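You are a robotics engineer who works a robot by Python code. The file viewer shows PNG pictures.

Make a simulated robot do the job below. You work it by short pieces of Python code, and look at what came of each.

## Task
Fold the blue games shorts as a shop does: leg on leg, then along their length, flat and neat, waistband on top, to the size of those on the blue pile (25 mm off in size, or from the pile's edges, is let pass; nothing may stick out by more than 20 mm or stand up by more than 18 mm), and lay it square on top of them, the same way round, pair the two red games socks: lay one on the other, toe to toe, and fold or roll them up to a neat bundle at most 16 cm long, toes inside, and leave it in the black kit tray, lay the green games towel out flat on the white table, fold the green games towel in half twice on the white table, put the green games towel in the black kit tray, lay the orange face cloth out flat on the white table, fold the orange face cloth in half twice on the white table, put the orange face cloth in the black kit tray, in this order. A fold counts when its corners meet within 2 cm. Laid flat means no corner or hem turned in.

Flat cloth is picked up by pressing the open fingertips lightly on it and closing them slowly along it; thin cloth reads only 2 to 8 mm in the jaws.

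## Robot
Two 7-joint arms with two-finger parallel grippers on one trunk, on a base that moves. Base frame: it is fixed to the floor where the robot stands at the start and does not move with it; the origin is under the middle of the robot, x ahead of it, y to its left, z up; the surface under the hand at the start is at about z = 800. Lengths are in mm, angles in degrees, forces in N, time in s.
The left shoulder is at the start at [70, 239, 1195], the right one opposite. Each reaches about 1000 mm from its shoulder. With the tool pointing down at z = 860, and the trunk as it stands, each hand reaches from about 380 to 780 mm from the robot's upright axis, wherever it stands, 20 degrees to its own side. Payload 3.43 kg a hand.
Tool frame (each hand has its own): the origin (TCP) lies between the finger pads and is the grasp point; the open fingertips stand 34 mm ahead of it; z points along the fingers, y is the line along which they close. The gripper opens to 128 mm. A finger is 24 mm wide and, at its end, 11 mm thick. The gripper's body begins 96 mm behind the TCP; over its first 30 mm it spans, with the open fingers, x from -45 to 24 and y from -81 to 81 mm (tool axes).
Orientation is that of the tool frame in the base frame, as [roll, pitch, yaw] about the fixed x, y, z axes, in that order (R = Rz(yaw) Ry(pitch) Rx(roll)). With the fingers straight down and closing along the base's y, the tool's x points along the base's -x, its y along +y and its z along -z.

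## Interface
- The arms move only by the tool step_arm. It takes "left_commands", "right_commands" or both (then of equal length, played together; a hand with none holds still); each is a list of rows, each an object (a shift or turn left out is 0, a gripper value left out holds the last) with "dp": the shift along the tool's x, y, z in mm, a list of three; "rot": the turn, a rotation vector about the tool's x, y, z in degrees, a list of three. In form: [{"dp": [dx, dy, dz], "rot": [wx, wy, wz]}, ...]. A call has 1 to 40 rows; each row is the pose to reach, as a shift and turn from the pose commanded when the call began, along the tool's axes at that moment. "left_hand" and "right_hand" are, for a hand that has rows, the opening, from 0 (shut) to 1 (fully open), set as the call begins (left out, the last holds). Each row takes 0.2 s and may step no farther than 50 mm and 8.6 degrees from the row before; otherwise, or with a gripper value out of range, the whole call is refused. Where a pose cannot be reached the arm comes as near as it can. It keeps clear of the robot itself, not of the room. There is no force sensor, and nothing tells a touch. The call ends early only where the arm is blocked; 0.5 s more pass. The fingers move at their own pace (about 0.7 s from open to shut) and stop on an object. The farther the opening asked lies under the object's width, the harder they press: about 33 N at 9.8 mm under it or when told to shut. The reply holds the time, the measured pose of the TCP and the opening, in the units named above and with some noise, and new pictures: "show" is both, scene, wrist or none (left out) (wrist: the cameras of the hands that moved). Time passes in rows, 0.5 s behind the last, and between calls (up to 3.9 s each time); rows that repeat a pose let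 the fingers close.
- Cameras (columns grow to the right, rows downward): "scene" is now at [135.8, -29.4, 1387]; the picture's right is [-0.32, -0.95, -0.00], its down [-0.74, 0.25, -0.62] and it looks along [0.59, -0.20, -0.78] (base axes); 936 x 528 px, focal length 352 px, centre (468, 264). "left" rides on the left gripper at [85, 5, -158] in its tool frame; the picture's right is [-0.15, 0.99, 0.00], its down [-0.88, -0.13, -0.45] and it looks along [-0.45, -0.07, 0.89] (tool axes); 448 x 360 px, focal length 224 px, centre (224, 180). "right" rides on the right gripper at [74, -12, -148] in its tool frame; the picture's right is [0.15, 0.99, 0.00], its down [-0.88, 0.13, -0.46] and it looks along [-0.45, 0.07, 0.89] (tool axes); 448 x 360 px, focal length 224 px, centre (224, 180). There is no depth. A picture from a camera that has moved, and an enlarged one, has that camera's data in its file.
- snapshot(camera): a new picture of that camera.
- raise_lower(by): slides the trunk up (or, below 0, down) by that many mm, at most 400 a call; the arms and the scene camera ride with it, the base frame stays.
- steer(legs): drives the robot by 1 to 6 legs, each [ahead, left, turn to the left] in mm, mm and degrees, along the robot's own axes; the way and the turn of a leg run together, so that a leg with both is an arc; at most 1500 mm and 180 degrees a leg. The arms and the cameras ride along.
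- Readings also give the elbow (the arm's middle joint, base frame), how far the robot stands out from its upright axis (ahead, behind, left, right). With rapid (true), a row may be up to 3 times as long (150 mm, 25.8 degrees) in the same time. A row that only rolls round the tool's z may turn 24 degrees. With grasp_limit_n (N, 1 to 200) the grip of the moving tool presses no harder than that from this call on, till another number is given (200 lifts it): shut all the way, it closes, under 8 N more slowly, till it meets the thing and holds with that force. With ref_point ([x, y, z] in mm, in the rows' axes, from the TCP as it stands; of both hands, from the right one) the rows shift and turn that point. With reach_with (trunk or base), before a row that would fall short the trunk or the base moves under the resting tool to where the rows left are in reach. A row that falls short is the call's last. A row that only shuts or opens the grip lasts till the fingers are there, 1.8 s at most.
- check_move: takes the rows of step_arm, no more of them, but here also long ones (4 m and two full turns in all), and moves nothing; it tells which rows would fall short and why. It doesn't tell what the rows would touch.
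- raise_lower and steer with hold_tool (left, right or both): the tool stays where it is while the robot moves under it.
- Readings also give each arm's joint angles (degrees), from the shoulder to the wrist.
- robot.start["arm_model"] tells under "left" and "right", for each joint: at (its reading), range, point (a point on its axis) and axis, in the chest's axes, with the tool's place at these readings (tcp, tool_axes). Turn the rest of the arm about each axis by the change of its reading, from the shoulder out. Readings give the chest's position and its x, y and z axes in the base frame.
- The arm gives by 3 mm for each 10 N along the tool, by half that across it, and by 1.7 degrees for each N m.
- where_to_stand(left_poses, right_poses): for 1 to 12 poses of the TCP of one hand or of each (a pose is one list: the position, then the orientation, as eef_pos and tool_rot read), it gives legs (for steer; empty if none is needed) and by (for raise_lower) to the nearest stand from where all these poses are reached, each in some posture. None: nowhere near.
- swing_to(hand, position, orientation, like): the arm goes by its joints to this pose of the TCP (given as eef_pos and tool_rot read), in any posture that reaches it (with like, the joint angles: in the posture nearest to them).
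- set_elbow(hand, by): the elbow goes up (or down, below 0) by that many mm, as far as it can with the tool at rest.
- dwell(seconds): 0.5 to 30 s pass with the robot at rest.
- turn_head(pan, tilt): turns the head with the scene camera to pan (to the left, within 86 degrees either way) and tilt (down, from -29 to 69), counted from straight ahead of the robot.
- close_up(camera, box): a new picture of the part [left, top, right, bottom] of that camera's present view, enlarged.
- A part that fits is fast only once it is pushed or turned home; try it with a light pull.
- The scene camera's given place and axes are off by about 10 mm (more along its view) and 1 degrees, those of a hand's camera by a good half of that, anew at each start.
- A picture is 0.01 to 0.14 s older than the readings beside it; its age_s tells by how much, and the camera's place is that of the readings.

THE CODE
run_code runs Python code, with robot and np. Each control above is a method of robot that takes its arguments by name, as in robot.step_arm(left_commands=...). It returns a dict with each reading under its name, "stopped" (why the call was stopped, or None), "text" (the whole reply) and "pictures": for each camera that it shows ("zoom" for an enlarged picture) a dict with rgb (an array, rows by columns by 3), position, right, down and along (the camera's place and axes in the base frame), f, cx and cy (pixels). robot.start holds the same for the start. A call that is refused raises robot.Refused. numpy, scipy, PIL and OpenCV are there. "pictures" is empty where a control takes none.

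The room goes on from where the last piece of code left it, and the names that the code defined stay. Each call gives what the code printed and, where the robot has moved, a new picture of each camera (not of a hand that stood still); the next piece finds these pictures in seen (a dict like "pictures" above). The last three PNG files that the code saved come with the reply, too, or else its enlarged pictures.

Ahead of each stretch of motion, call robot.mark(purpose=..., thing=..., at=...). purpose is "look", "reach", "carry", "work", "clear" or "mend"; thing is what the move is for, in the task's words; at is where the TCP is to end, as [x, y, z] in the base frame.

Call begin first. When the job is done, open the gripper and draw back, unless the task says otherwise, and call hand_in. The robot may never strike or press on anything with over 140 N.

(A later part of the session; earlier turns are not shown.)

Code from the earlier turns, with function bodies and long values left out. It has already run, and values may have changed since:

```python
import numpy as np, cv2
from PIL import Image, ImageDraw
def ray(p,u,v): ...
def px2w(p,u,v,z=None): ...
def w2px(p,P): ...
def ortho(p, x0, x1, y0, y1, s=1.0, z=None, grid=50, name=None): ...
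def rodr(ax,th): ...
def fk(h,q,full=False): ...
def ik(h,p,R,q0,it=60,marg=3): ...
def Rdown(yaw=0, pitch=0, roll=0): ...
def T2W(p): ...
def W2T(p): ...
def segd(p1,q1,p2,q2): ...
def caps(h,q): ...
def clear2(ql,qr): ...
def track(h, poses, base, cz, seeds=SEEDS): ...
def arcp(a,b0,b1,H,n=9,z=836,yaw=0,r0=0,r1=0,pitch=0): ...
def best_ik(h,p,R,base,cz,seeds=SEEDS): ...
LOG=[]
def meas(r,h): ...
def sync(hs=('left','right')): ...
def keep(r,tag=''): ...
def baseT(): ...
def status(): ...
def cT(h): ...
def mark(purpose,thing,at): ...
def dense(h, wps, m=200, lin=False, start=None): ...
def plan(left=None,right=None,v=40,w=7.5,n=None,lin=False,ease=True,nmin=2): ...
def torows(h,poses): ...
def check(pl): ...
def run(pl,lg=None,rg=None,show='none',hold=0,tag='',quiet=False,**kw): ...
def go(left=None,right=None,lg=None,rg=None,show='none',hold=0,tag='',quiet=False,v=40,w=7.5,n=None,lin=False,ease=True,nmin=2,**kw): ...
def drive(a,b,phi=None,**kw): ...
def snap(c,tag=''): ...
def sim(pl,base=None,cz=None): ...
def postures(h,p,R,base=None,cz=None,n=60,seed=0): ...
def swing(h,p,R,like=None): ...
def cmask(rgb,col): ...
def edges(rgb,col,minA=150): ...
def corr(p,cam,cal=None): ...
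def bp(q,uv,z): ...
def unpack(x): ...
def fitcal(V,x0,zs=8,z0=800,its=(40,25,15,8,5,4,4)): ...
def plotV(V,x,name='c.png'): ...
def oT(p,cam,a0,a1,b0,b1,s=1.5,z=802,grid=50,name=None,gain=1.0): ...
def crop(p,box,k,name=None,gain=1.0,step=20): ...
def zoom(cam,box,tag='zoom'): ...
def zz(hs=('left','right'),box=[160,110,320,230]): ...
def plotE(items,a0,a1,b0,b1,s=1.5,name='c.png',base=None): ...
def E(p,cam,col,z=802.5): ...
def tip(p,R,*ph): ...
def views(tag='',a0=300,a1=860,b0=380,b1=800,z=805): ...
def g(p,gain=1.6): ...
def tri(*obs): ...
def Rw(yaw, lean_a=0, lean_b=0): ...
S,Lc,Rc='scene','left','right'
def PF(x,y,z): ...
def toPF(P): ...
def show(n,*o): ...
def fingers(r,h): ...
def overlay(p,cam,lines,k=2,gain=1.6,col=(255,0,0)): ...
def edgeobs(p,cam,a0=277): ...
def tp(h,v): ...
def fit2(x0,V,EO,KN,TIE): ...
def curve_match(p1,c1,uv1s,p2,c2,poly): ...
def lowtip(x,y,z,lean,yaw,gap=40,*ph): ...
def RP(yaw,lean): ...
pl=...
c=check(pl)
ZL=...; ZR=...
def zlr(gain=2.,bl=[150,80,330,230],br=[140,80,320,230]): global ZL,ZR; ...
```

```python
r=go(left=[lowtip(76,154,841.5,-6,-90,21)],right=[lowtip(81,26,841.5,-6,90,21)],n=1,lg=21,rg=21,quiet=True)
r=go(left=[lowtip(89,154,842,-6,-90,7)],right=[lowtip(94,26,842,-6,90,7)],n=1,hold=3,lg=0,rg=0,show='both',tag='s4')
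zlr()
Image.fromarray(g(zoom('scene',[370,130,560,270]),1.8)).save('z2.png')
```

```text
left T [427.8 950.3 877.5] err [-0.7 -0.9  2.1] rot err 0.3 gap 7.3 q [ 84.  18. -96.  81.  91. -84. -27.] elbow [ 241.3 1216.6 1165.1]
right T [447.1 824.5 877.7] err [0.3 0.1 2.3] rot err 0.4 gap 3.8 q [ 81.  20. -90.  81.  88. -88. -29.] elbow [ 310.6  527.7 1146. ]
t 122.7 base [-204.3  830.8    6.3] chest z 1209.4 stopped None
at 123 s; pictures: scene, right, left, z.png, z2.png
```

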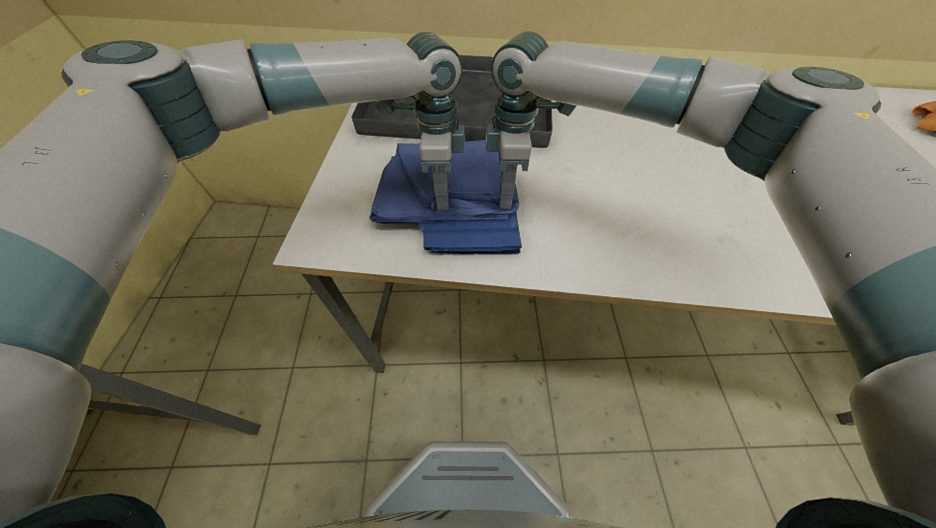

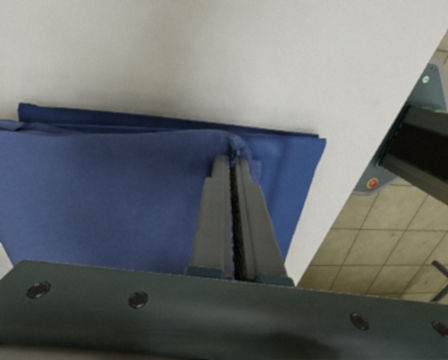

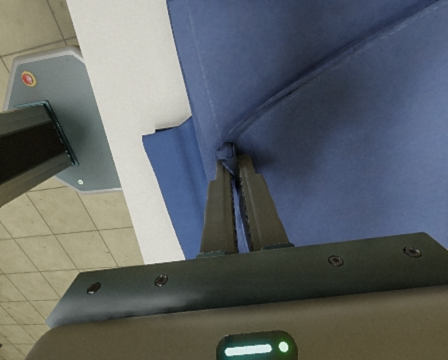

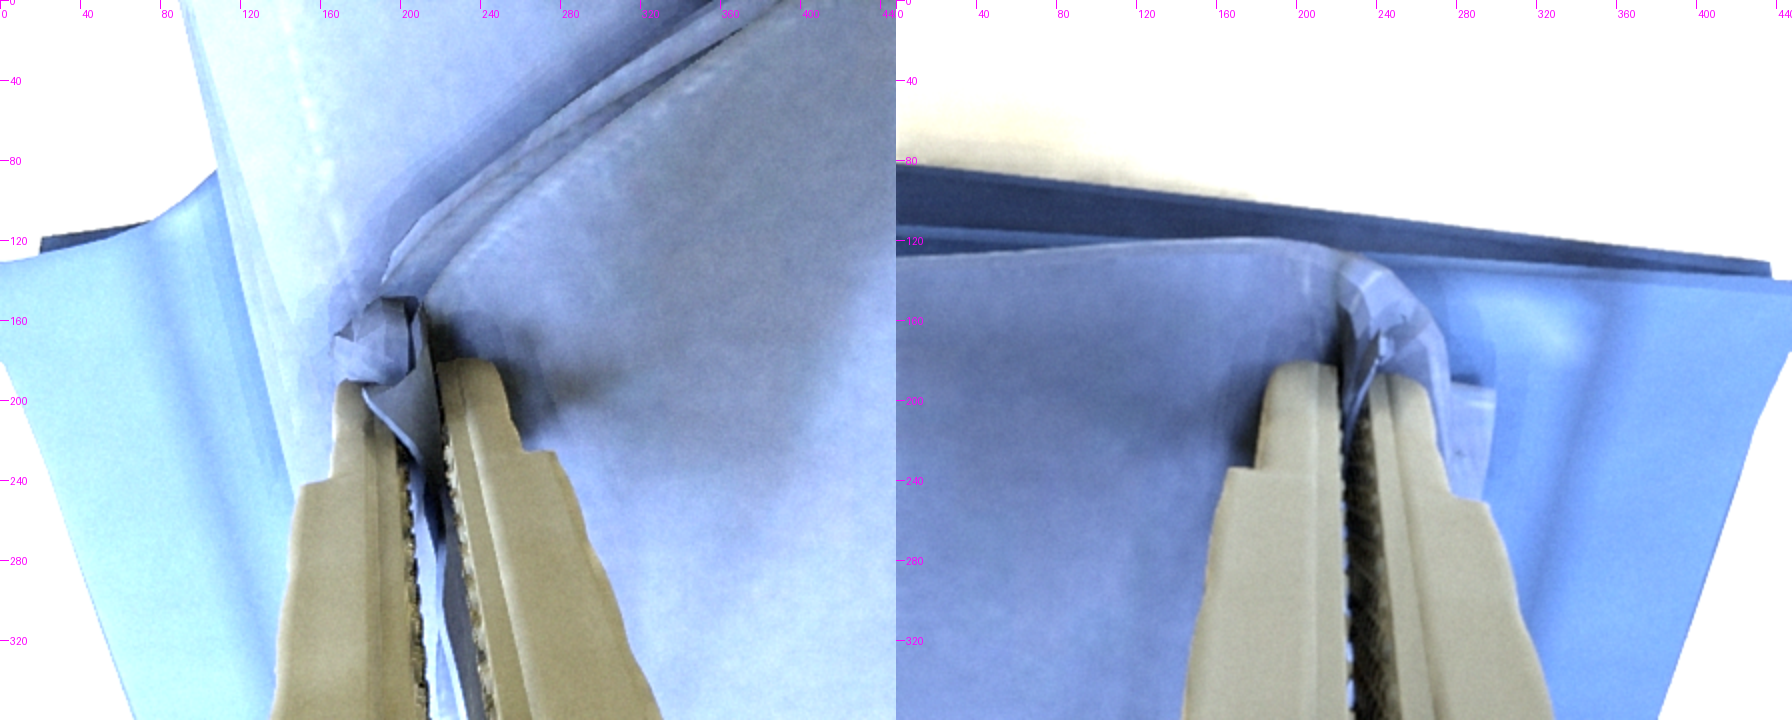

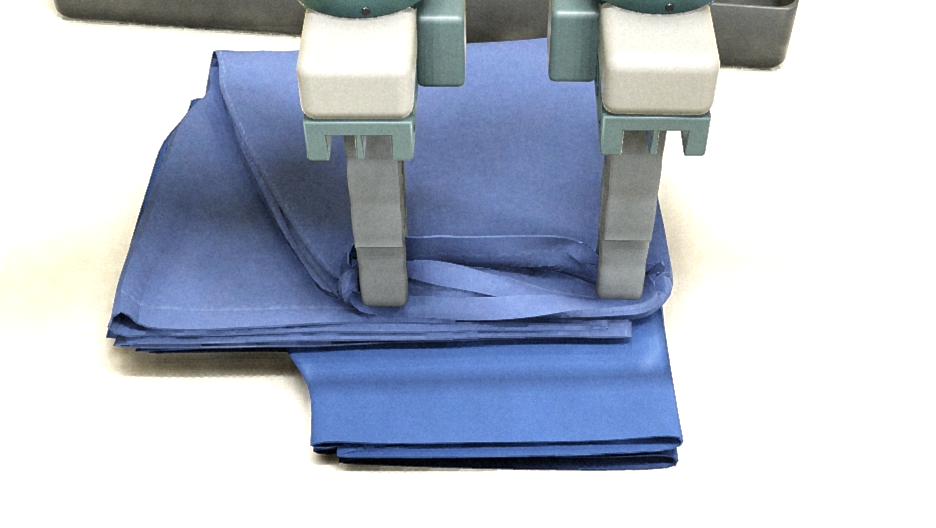

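```python
path=[(108,872,0),(150,935,8),(215,1020,14),(258,1078,15)]
pl=plan(left=[tip(PF(x-2,154,z),RP(-90,l)) for x,z,l in path],right=[tip(PF(x+2,26,z),RP(90,l)) for x,z,l in path],v=24,w=5)
print(len(pl['left'])); c=check(pl)
if 'short' not in c['text']:
    mark('mend','blue games shorts',pl['left'][-1][0])
    r=run(pl,lg=0,rg=0,show='both',tag='s5')
    zlr(1.9,[100,30,380,260],[90,50,370,270])
    Image.fromarray(g(zoom('scene',[330,30,600,270]),1.8)).save('z2.png')
```

```text
14
every row is in reach
left T [ 579.   967.  1110.8] err [ 0.3  0.  -0. ] rot err 0.2 gap 7.0 q [101.  11. -90.  61.  87. -88. -40.] elbow [ 249.1 1169.7 1294. ]
right T [ 596.8  839.7 1111.2] err [ 0.7 -0.4  0.4] rot err 0.0 gap 3.8 q [ 99.  13. -85.  61.  83. -90. -42.] elbow [ 314.5  577.8 1280. ]
t 127.0 base [-204.3  830.8    6.3] chest z 1209.6 stopped None
at 127 s; pictures: scene, right, left, z.png, z2.png
```

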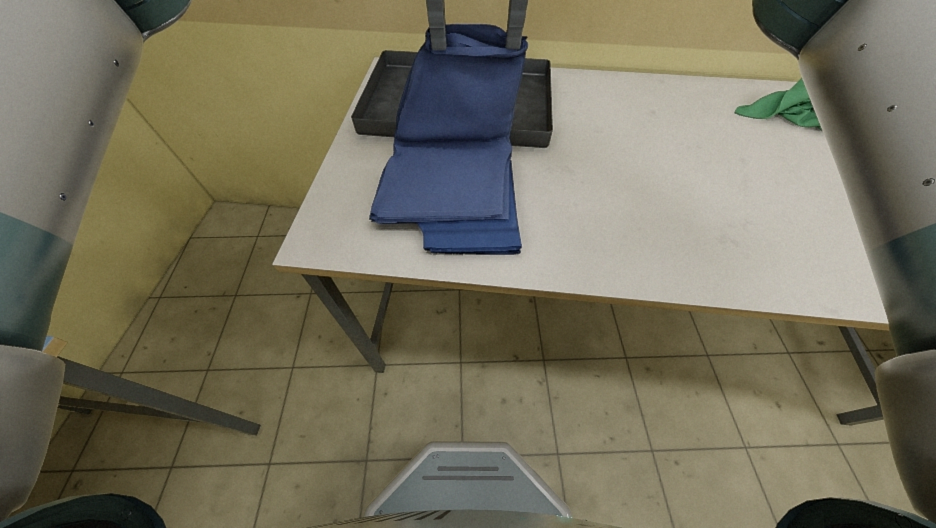

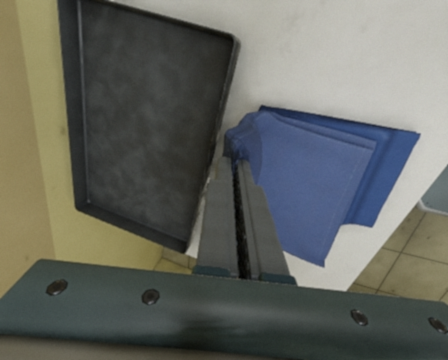

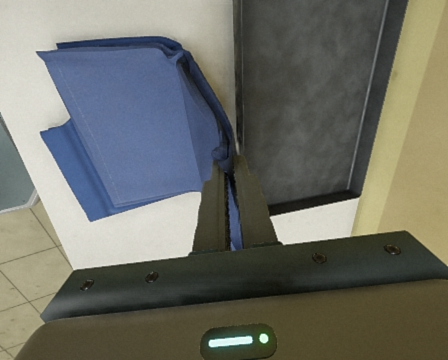

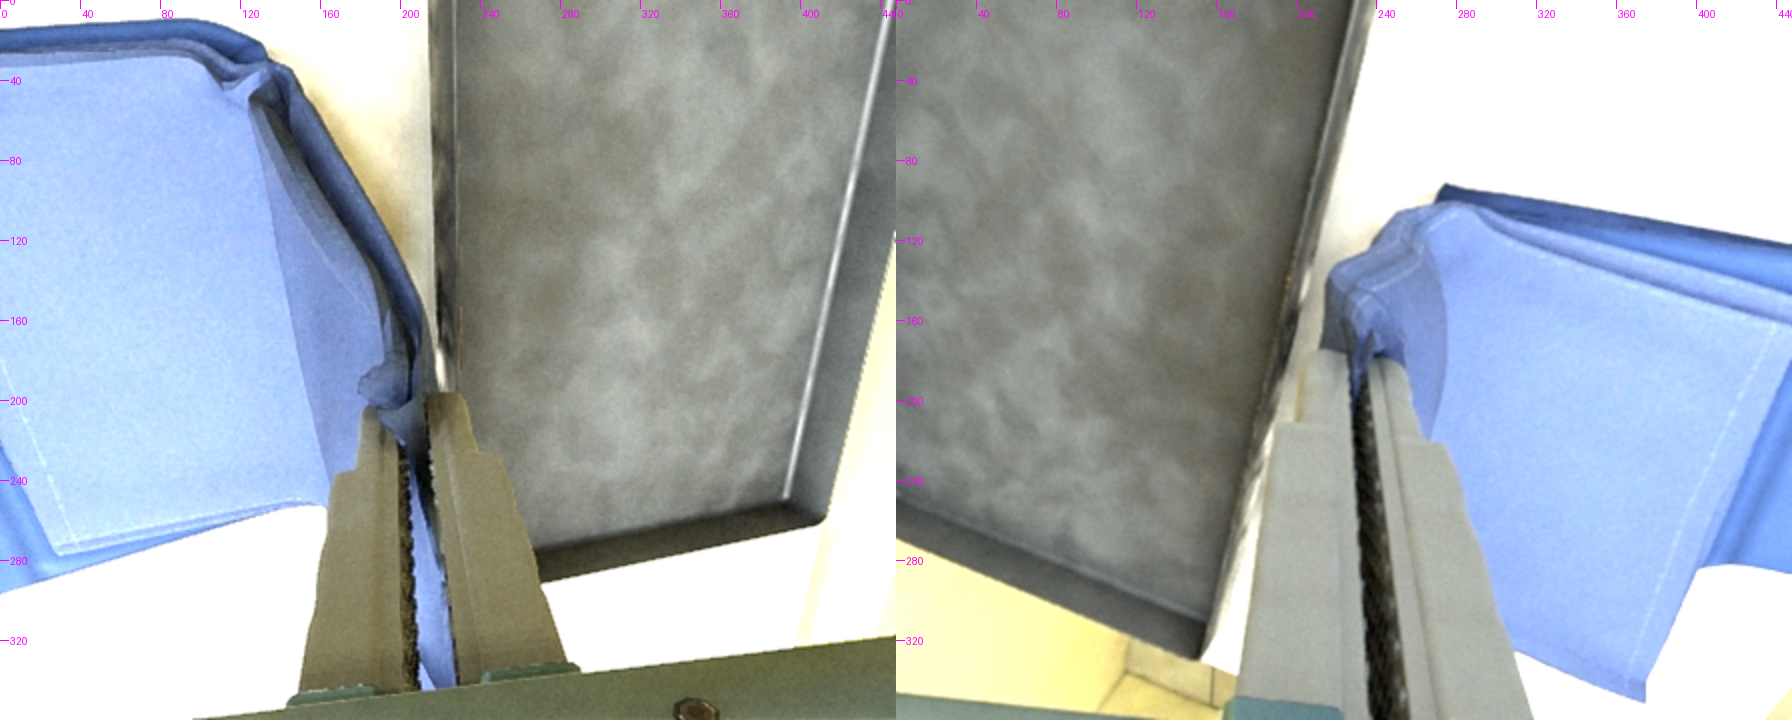

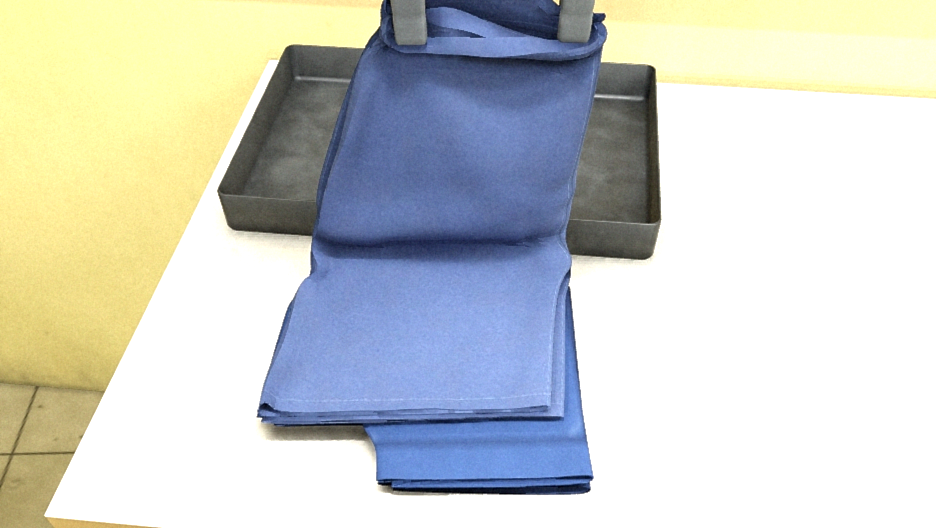

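```python
path=[(226,1074,16),(172,1018,20),(114,945,28),(76,888,37),(56,856,43)]
pl=plan(left=[tip(PF(x-1,157,z),RP(-90,l)) for x,z,l in path],right=[tip(PF(x,29,z),RP(90,l)) for x,z,l in path],v=22,w=5)
print(len(pl['left'])); c=check(pl)
if 'short' not in c['text']:
    mark('work','blue games shorts',pl['left'][-1][0])
    r=run(pl,show='both',tag='s6')
    zlr(1.9,[110,0,400,230],[70,60,340,270])
    Image.fromarray(g(zoom('scene',[350,130,570,270]),1.8)).save('z2.png')
```

```text
19
every row is in reach
left T [364.2 946.9 881.2] err [-0.  -0.6  0.3] rot err 0.2 gap 6.8 q [  83.   23. -110.  125.   30.  -90.   21.] elbow [ 223.6 1253.6 1149. ]
right T [379.3 820.3 880.9] err [0.7 0.  0. ] rot err 0.1 gap 3.5 q [  78.   26. -104.  126.   28.  -93.   16.] elbow [ 295.1  481.5 1119. ]
t 131.4 base [-204.3  830.8    6.3] chest z 1207.8 stopped None
at 131 s; pictures: scene, right, left, z.png, z2.png
```

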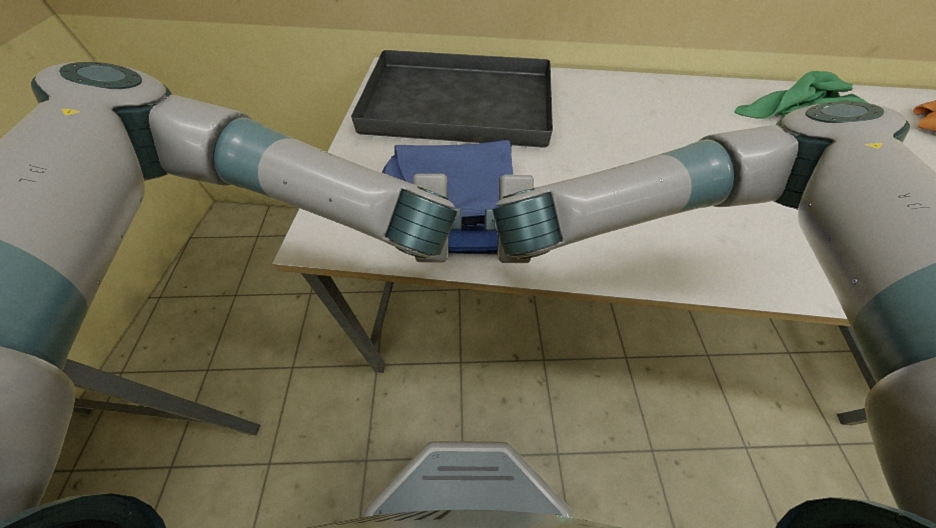

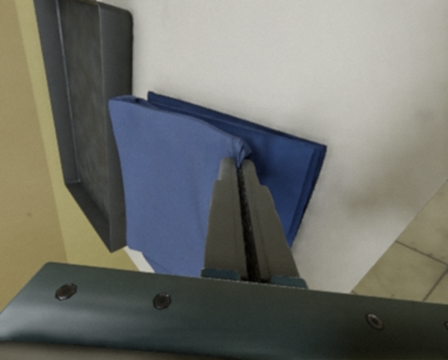

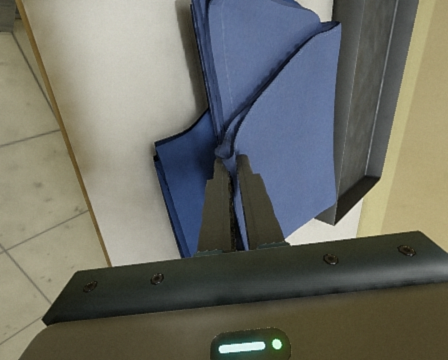

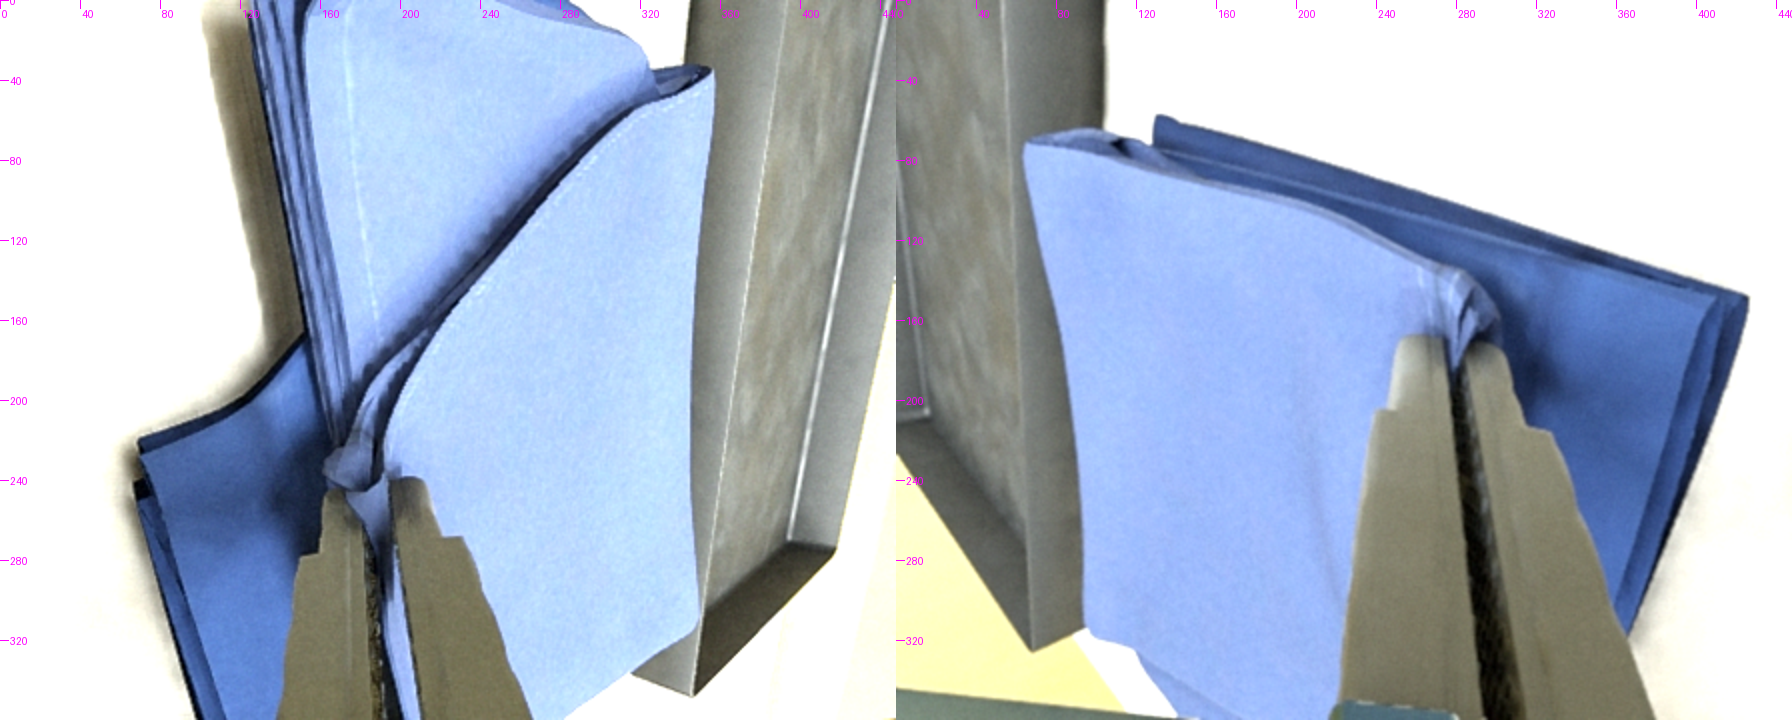

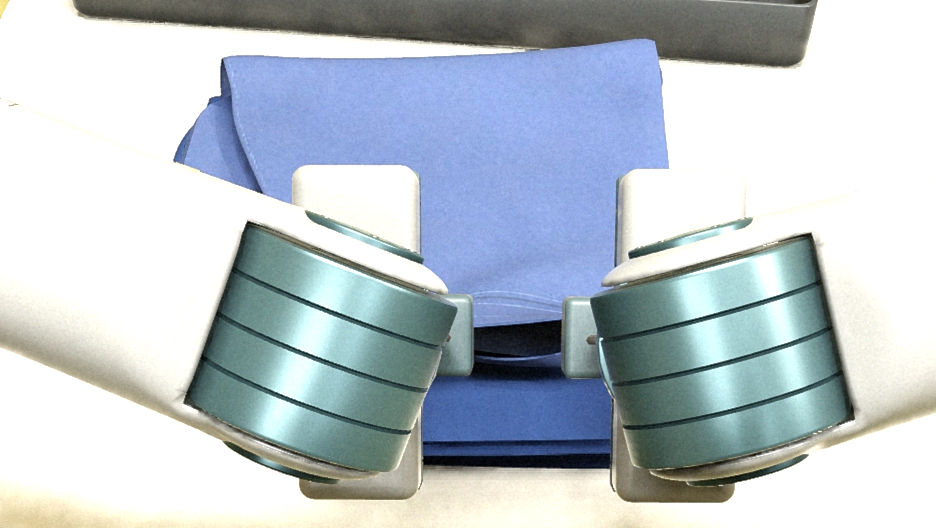

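```python
ZS=LOG[-1]['p']
show('far R',(ZS,S,(654,41)),(ZL,Lc,(348,312)),(ZR,Rc,(64,72)))
show('far L',(ZS,S,(224,58)),(ZL,Lc,(356,35)),(ZR,Rc,(96,317)))
print('hem',[toPF(bp(corr(ZL,Lc),uv,834)) for uv in([131,20],[140,90],[152,165])])
```

```text
far R [262.3  12.4] z 873.1 res 2.5
far L [252.6 268.3] z 865.1 res 3.0
hem [array([ 57.1, 281.6]), array([ 55.3, 250.9]), array([ 54.8, 212.3])]
at 131 s; pictures: none, as the robot has not moved
```

```python
pl=plan(left=[tip(PF(54,157,857),RP(-90,43),0.3),tip(PF(15,157,868),RP(-90,42),0.6),tip(PF(0,200,935),RP(-90,22),1)],right=[tip(PF(55,29,857),RP(90,43),0.3),tip(PF(15,29,868),RP(90,42),0.6),tip(PF(0,-15,935),RP(90,22),1)],n=10,ease=False)
c=check(pl)
if 'short' not in c['text']:
    mark('clear','blue games shorts',PF(-13,92,967))
    r=run(pl,lg=54,rg=54,show='both',tag='s7')
    zlr(1.9,[150,30,400,260],[70,70,320,290])
    ZS=zoom('scene',[360,130,550,270]); Image.fromarray(g(ZS,1.8)).save('z2.png')
```

```text
every row is in reach
left T [314.8 985.2 966.5] err [-0.6 -0.3 -0. ] rot err 0.1 gap 54.3 q [ 94.  32. -98. 129.  66. -86.   9.] elbow [ 196.1 1310.3 1230. ]
right T [338.2 771.2 966.6] err [ 0.3 -0.5  0.1] rot err 0.1 gap 54.3 q [ 88.  34. -91. 130.  65. -92.   6.] elbow [ 285.1  425.5 1194. ]
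t 134.4 base [-204.3  830.8    6.3] chest z 1208.1 stopped None
at 134 s; pictures: scene, right, left, z.png, z2.png
```

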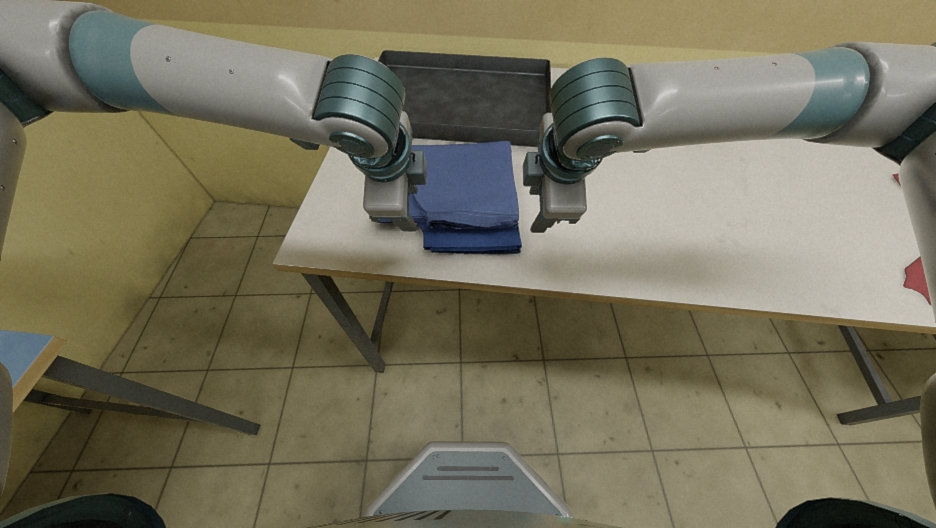

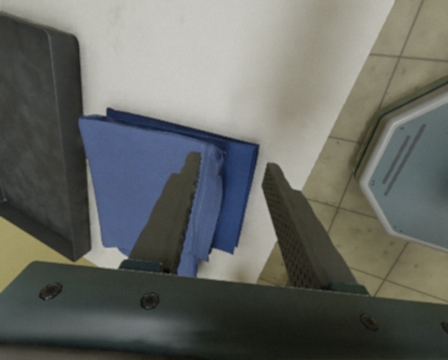

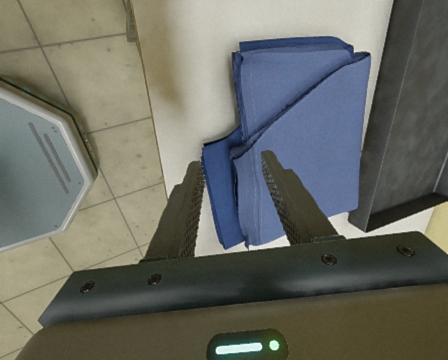

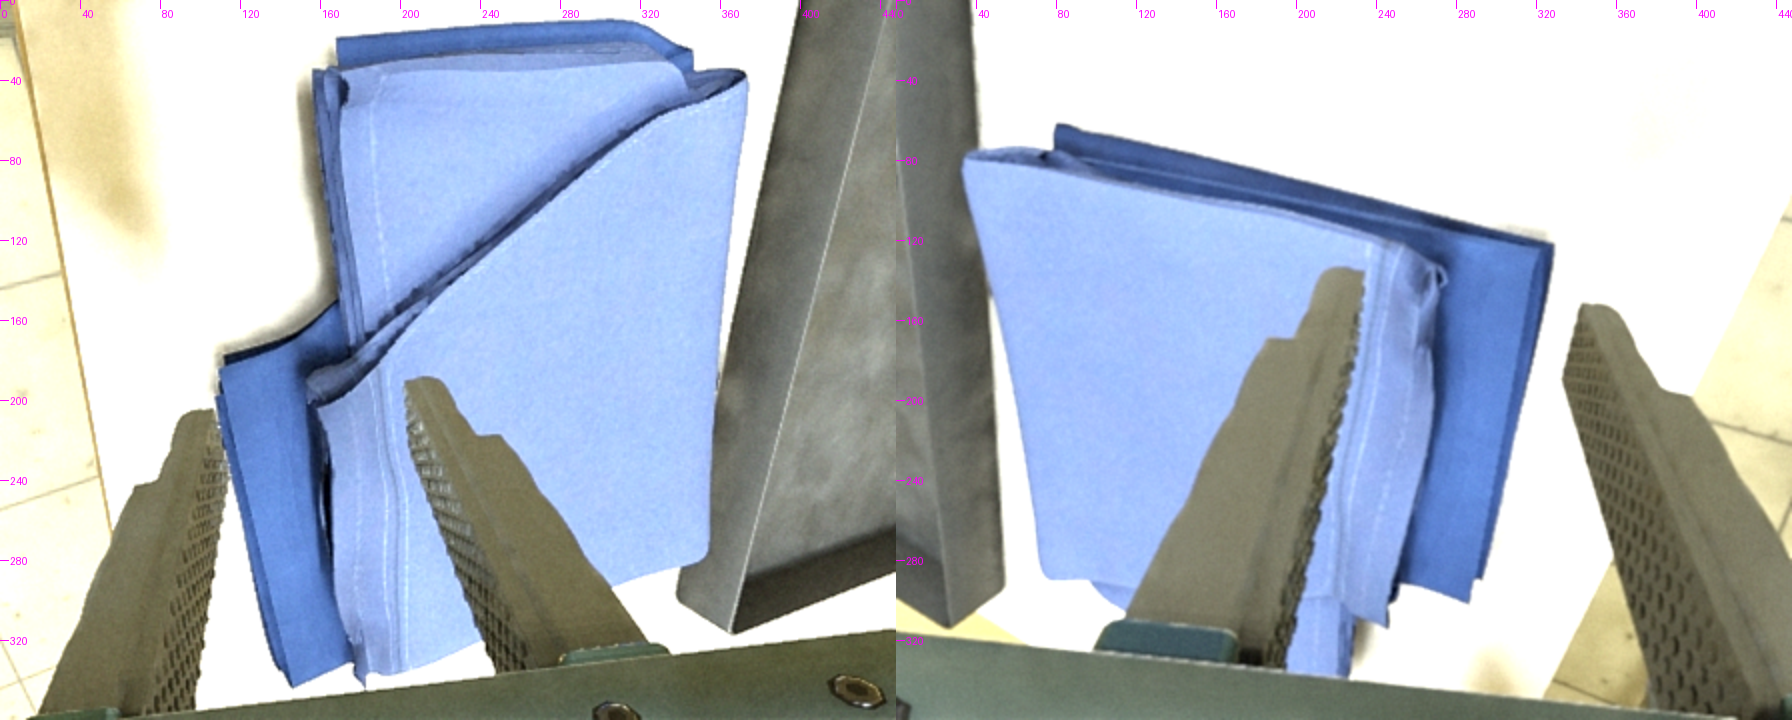

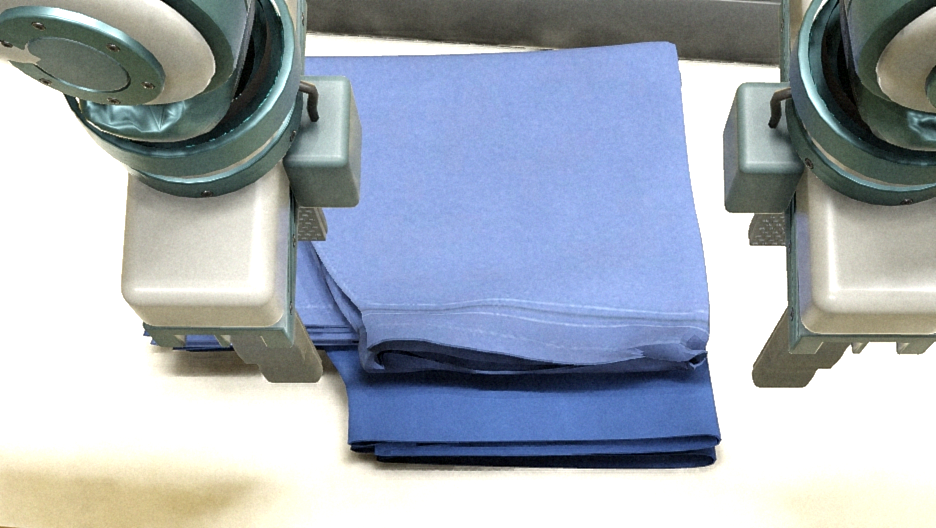

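```python
zlr(1.9,[190,130,280,260],[185,135,275,265])
ZS=zoom('scene',[415,195,530,255]); crop(ZS,(0,60,936,500),2,'z2.png',1.9,40);
```

```text
at 134 s; pictures: z.png, z2.png
```

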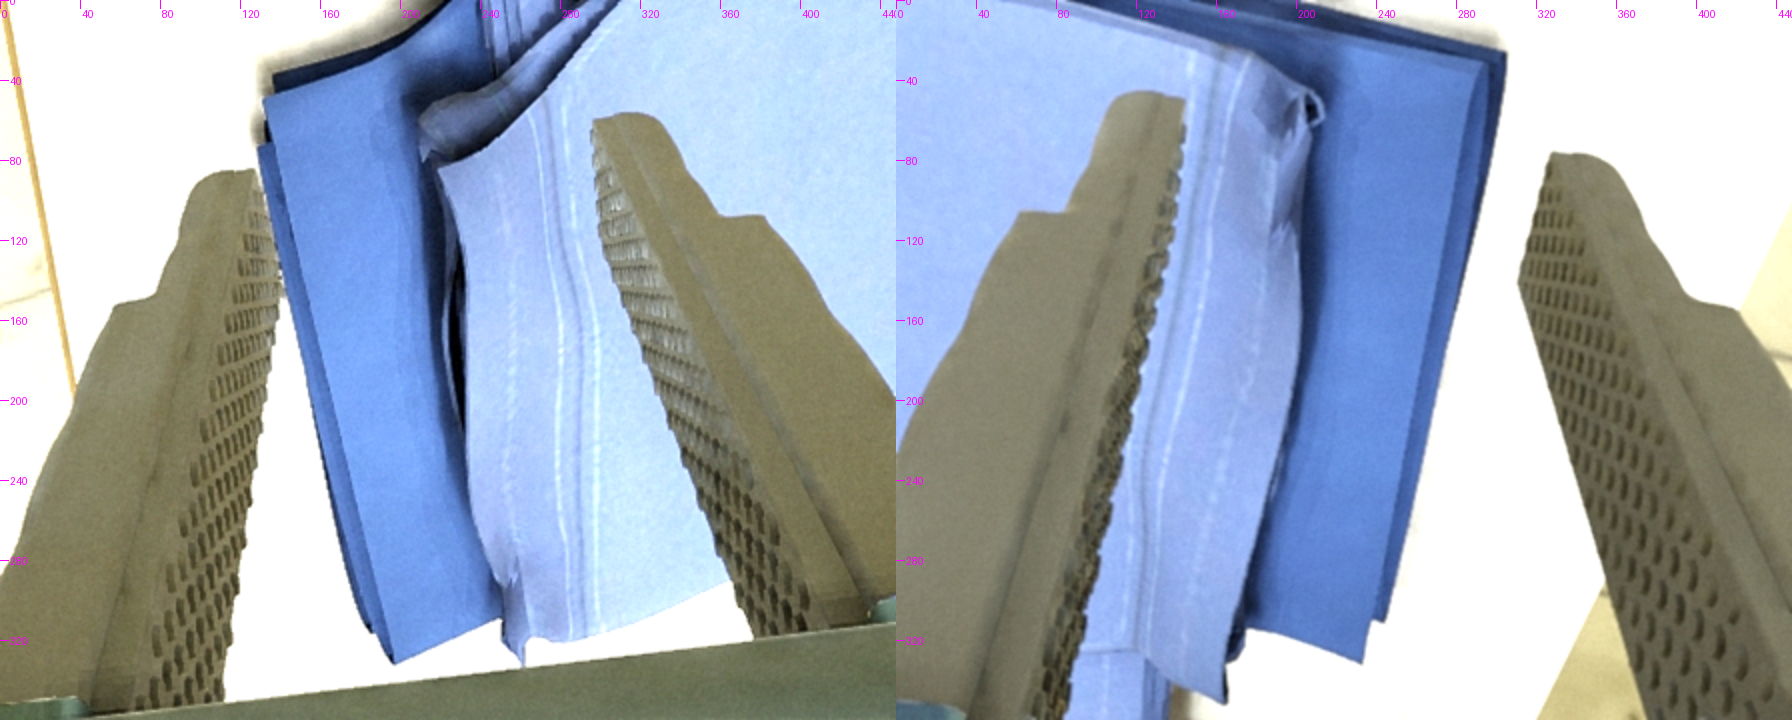

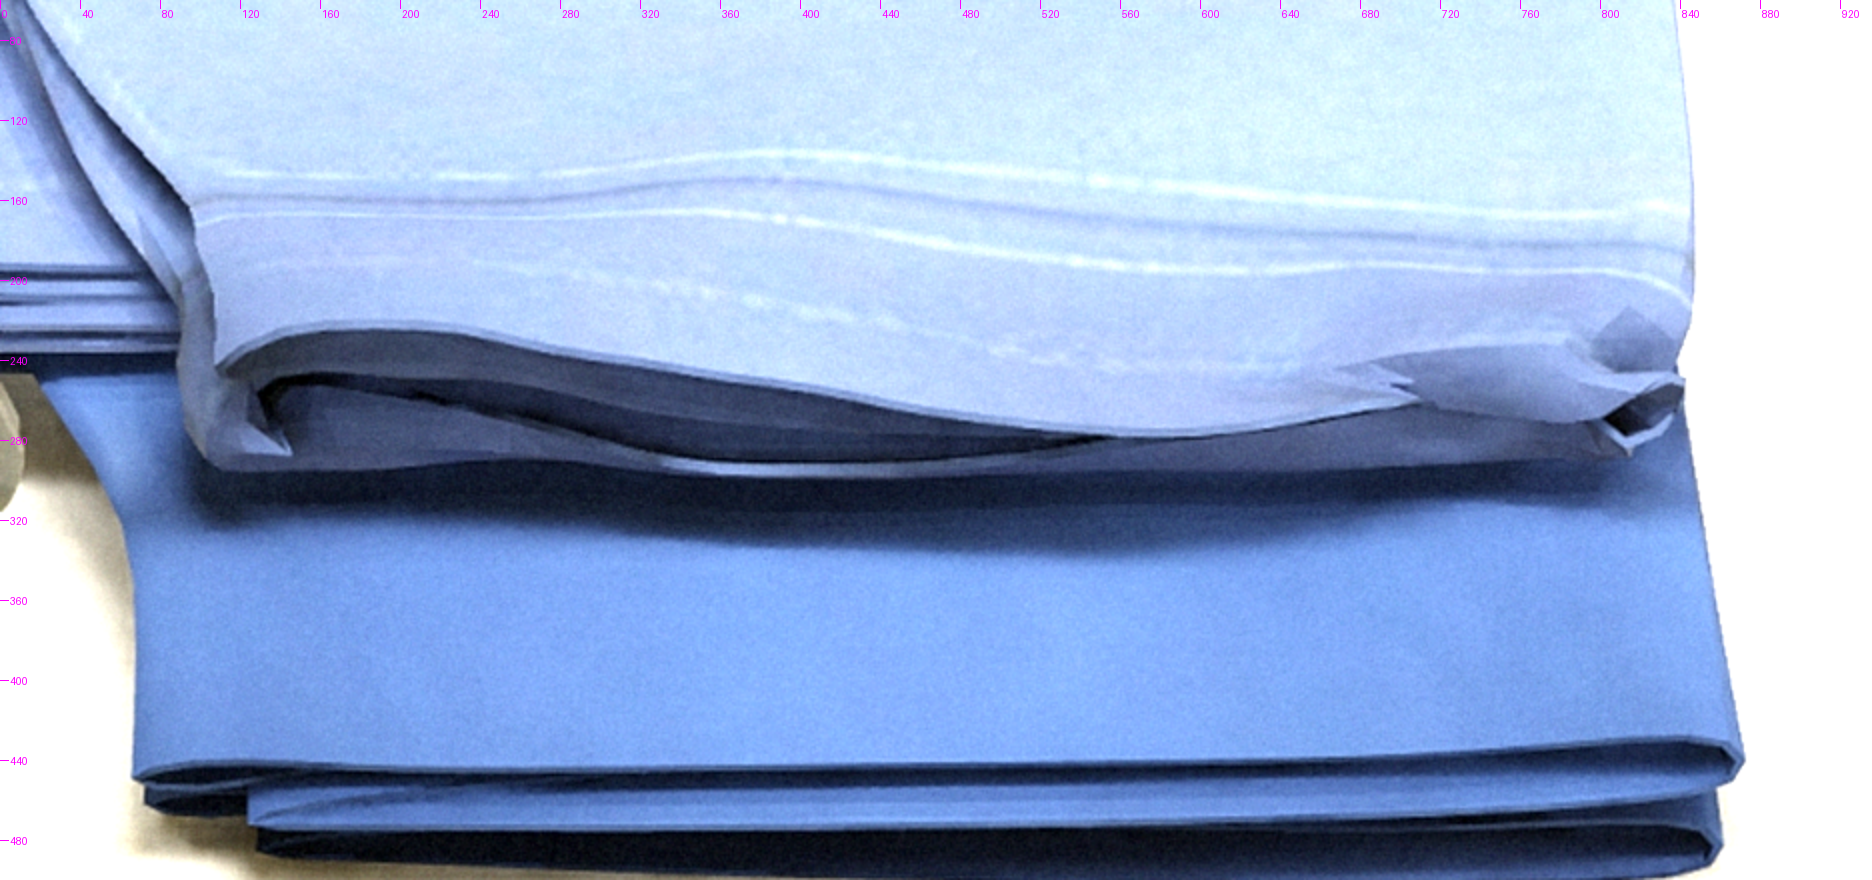

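```python
show('upper L corner',(ZS,S,(108,244)),(ZL,Lc,(219,84)),(ZR,Rc,(164,351)))
show('lower L tip',(ZS,S,(144,286)),(ZL,Lc,(211,81)))
show('seam L',(ZS,S,(96,163)),(ZL,Lc,(273,47)),(ZR,Rc,(113,324)))
show('R low',(ZS,S,(815,282)),(ZR,Rc,(213,60)))
show('R top',(ZS,S,(842,248)),(ZR,Rc,(203,44)),(ZL,Lc,(261,332)))
show('notch',(ZS,S,(706,258)),(ZL,Lc,(252,292)),(ZR,Rc,(190,118)))
show('seam R',(ZS,S,(846,190)),(ZR,Rc,(162,24)))
curve_match(ZL,Lc,[(226,100),(231,130),(233,180),(234,230),(242,270)],ZS,S,[(108,244),(140,226),(210,220),(300,238),(400,255),(500,272),(580,277),(650,270),(710,260)])
```

```text
upper L corner [ 28.4 177.9] z 868.2 res 1.7
lower L tip [ 33. 171.] z 845.2 res 1.1
seam L [ 63.6 184.3] z 858.3 res 3.9
R low [35.3 10.6] z 848.8 res 0.8
R top [41.   4.2] z 850.8 res 2.2
notch [38. 39.] z 853.7 res 3.4
seam R [63.7  0.9] z 848.8 res 0.2
(226, 100) [ 27.9 171.9] z 872.0 res 0.0
(231, 130) [ 25.8 159.7] z 878.4 res 0.0
(233, 180) [ 25.1 131.2] z 874.1 res 0.0
(234, 230) [25.4 96.1] z 865.0 res 0.0
(242, 270) [30.2 61.4] z 855.9 res 0.0
at 134 s; pictures: none, as the robot has not moved
```

```python
B=PF(-450,92,0); mark('work','blue games shorts',PF(250,83,870)); r=drive(B[0],B[1],6)
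pl=plan(left=[tip(PF(70,150,915),RP(-40,8),0.5),tip(PF(70,94,890),RP(0,0),0.82),tip(PF(70,94,872),RP(0,0),1)],right=[tip(PF(200,40,920),RP(40,6),0.5),tip(PF(250,84,895),RP(0,0),0.82),tip(PF(250,84,835),RP(0,0),1)],v=40,w=8)
print(len(pl['left'])); sim(pl); c=check(pl)
```

```text
left T [410.5 982.9 967.1] err [0. 0. 0.] rot err 0.0 gap 54.3 q [ 94.  32. -98. 129.  66. -86.  10.] elbow [ 294.5 1308.3 1230. ]
right T [432.6 769.3 966.8] err [0. 0. 0.] rot err 0.0 gap 54.3 q [ 88.  34. -91. 130.  65. -92.   6.] elbow [ 378.6  424.6 1194. ]
t 136.3 base [-108.5  831.     5.7] chest z 1208.3 stopped None
18
left ik err 0.5 q end [ 82.  18. -90. 106.  82. -90.  89.]
right ik err 0.4 q end [ 77.   8. -84.  64.  77. -89.  56.]
clear [ 17.2 244.2]
every row is in reach
at 136 s; pictures: scene, right, left
```

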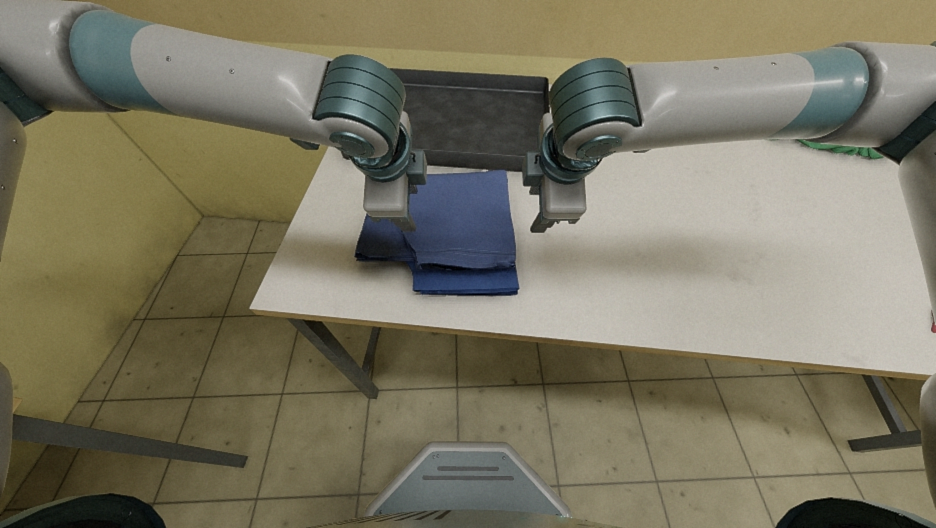

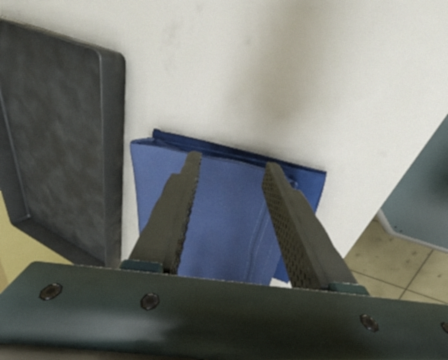

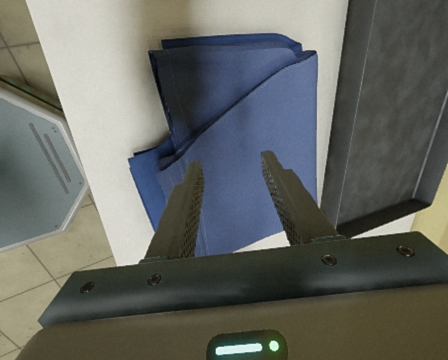

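```python
r=run(pl,lg=120,rg=116,show='both',tag='i0')
zlr(1.9,[110,90,360,260],[110,90,360,260])
```

```text
left T [409.6 888.8 905.6] err [ 0.8  0.  -0.4] rot err 0.0 gap 119.9 q [ 81.  18. -90. 108.  81. -90.  89.] elbow [ 335.4 1219.2 1146. ]
right T [589.2 899.3 877.7] err [0.3 1.6 8.7] rot err 0.8 gap 116.1 q [ 78.   8. -84.  67.  77. -89.  58.] elbow [ 406.3  610.1 1125. ]
t 141.1 base [-108.6  831.     5.7] chest z 1208.5 stopped None
at 141 s; pictures: scene, right, left, z.png
```

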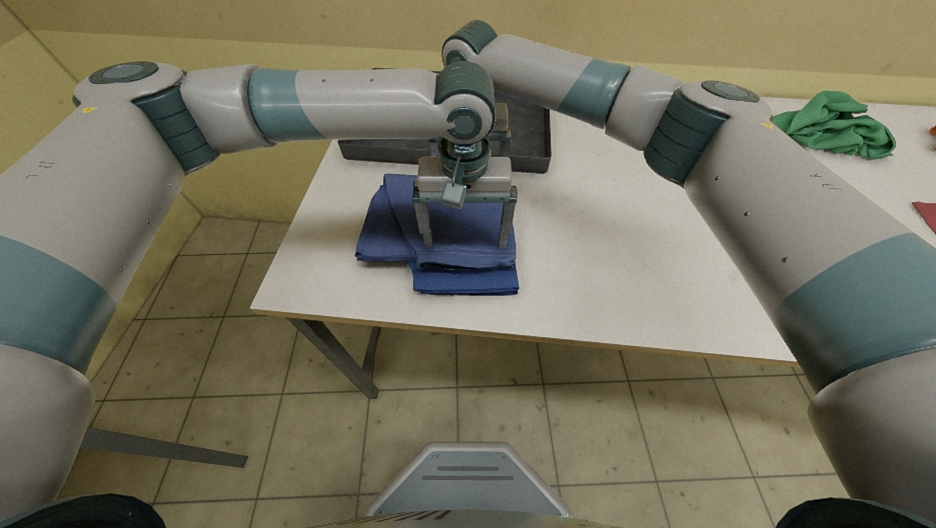

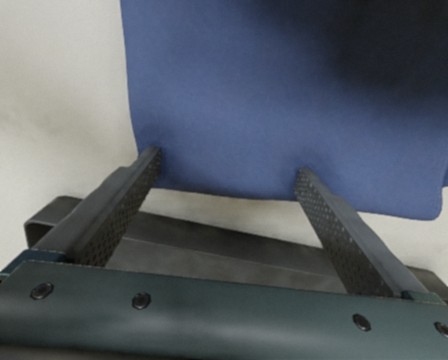

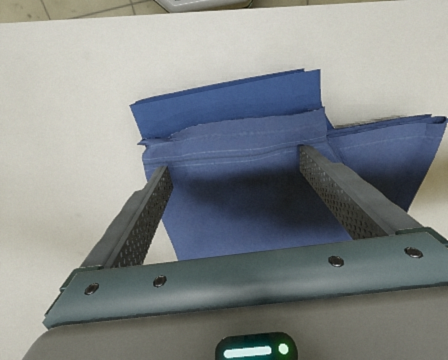

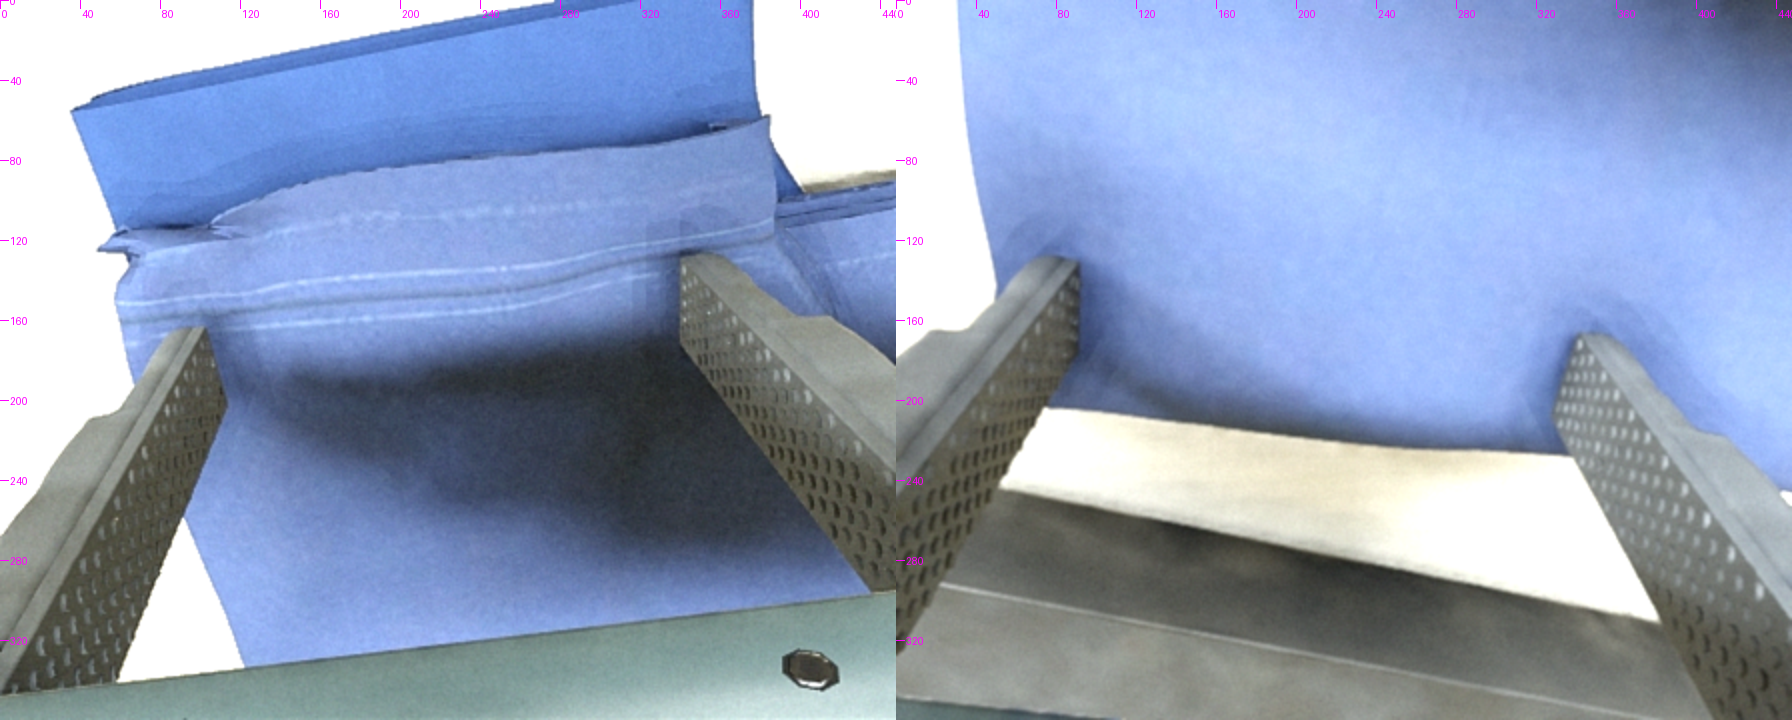

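```python
mark('work','blue games shorts',PF(-10,94,866))
R6=RP(0,0)
r=go(left=[tip(PF(68,94,847),R6),tip(PF(47,94,842.5),R6),tip(PF(34,94,837),R6),tip(PF(20,94,833.5),R6)],v=9,lin=True,show='both',tag='i1')
zlr(1.9,[110,90,360,260],[110,90,360,260])
Image.fromarray(g(zoom('scene',[390,220,550,310]),1.9)).save('z2.png')
```

```text
left T [362.9 883.5 871.4] err [ 3.8 -0.1  3.9] rot err 1.2 gap 119.9 q [ 78.  18. -93. 115.  77. -90.  97.] elbow [ 332.1 1216.7 1124. ]
right T [588.1 899.4 877.1] err [-0.8  1.8  8.1] rot err 0.9 gap 116.1 q [ 78.   8. -84.  67.  77. -90.  57.] elbow [ 406.4  612.3 1125. ]
t 143.8 base [-108.5  831.     5.7] chest z 1208.2 stopped None
at 144 s; pictures: scene, left, z.png, z2.png
```

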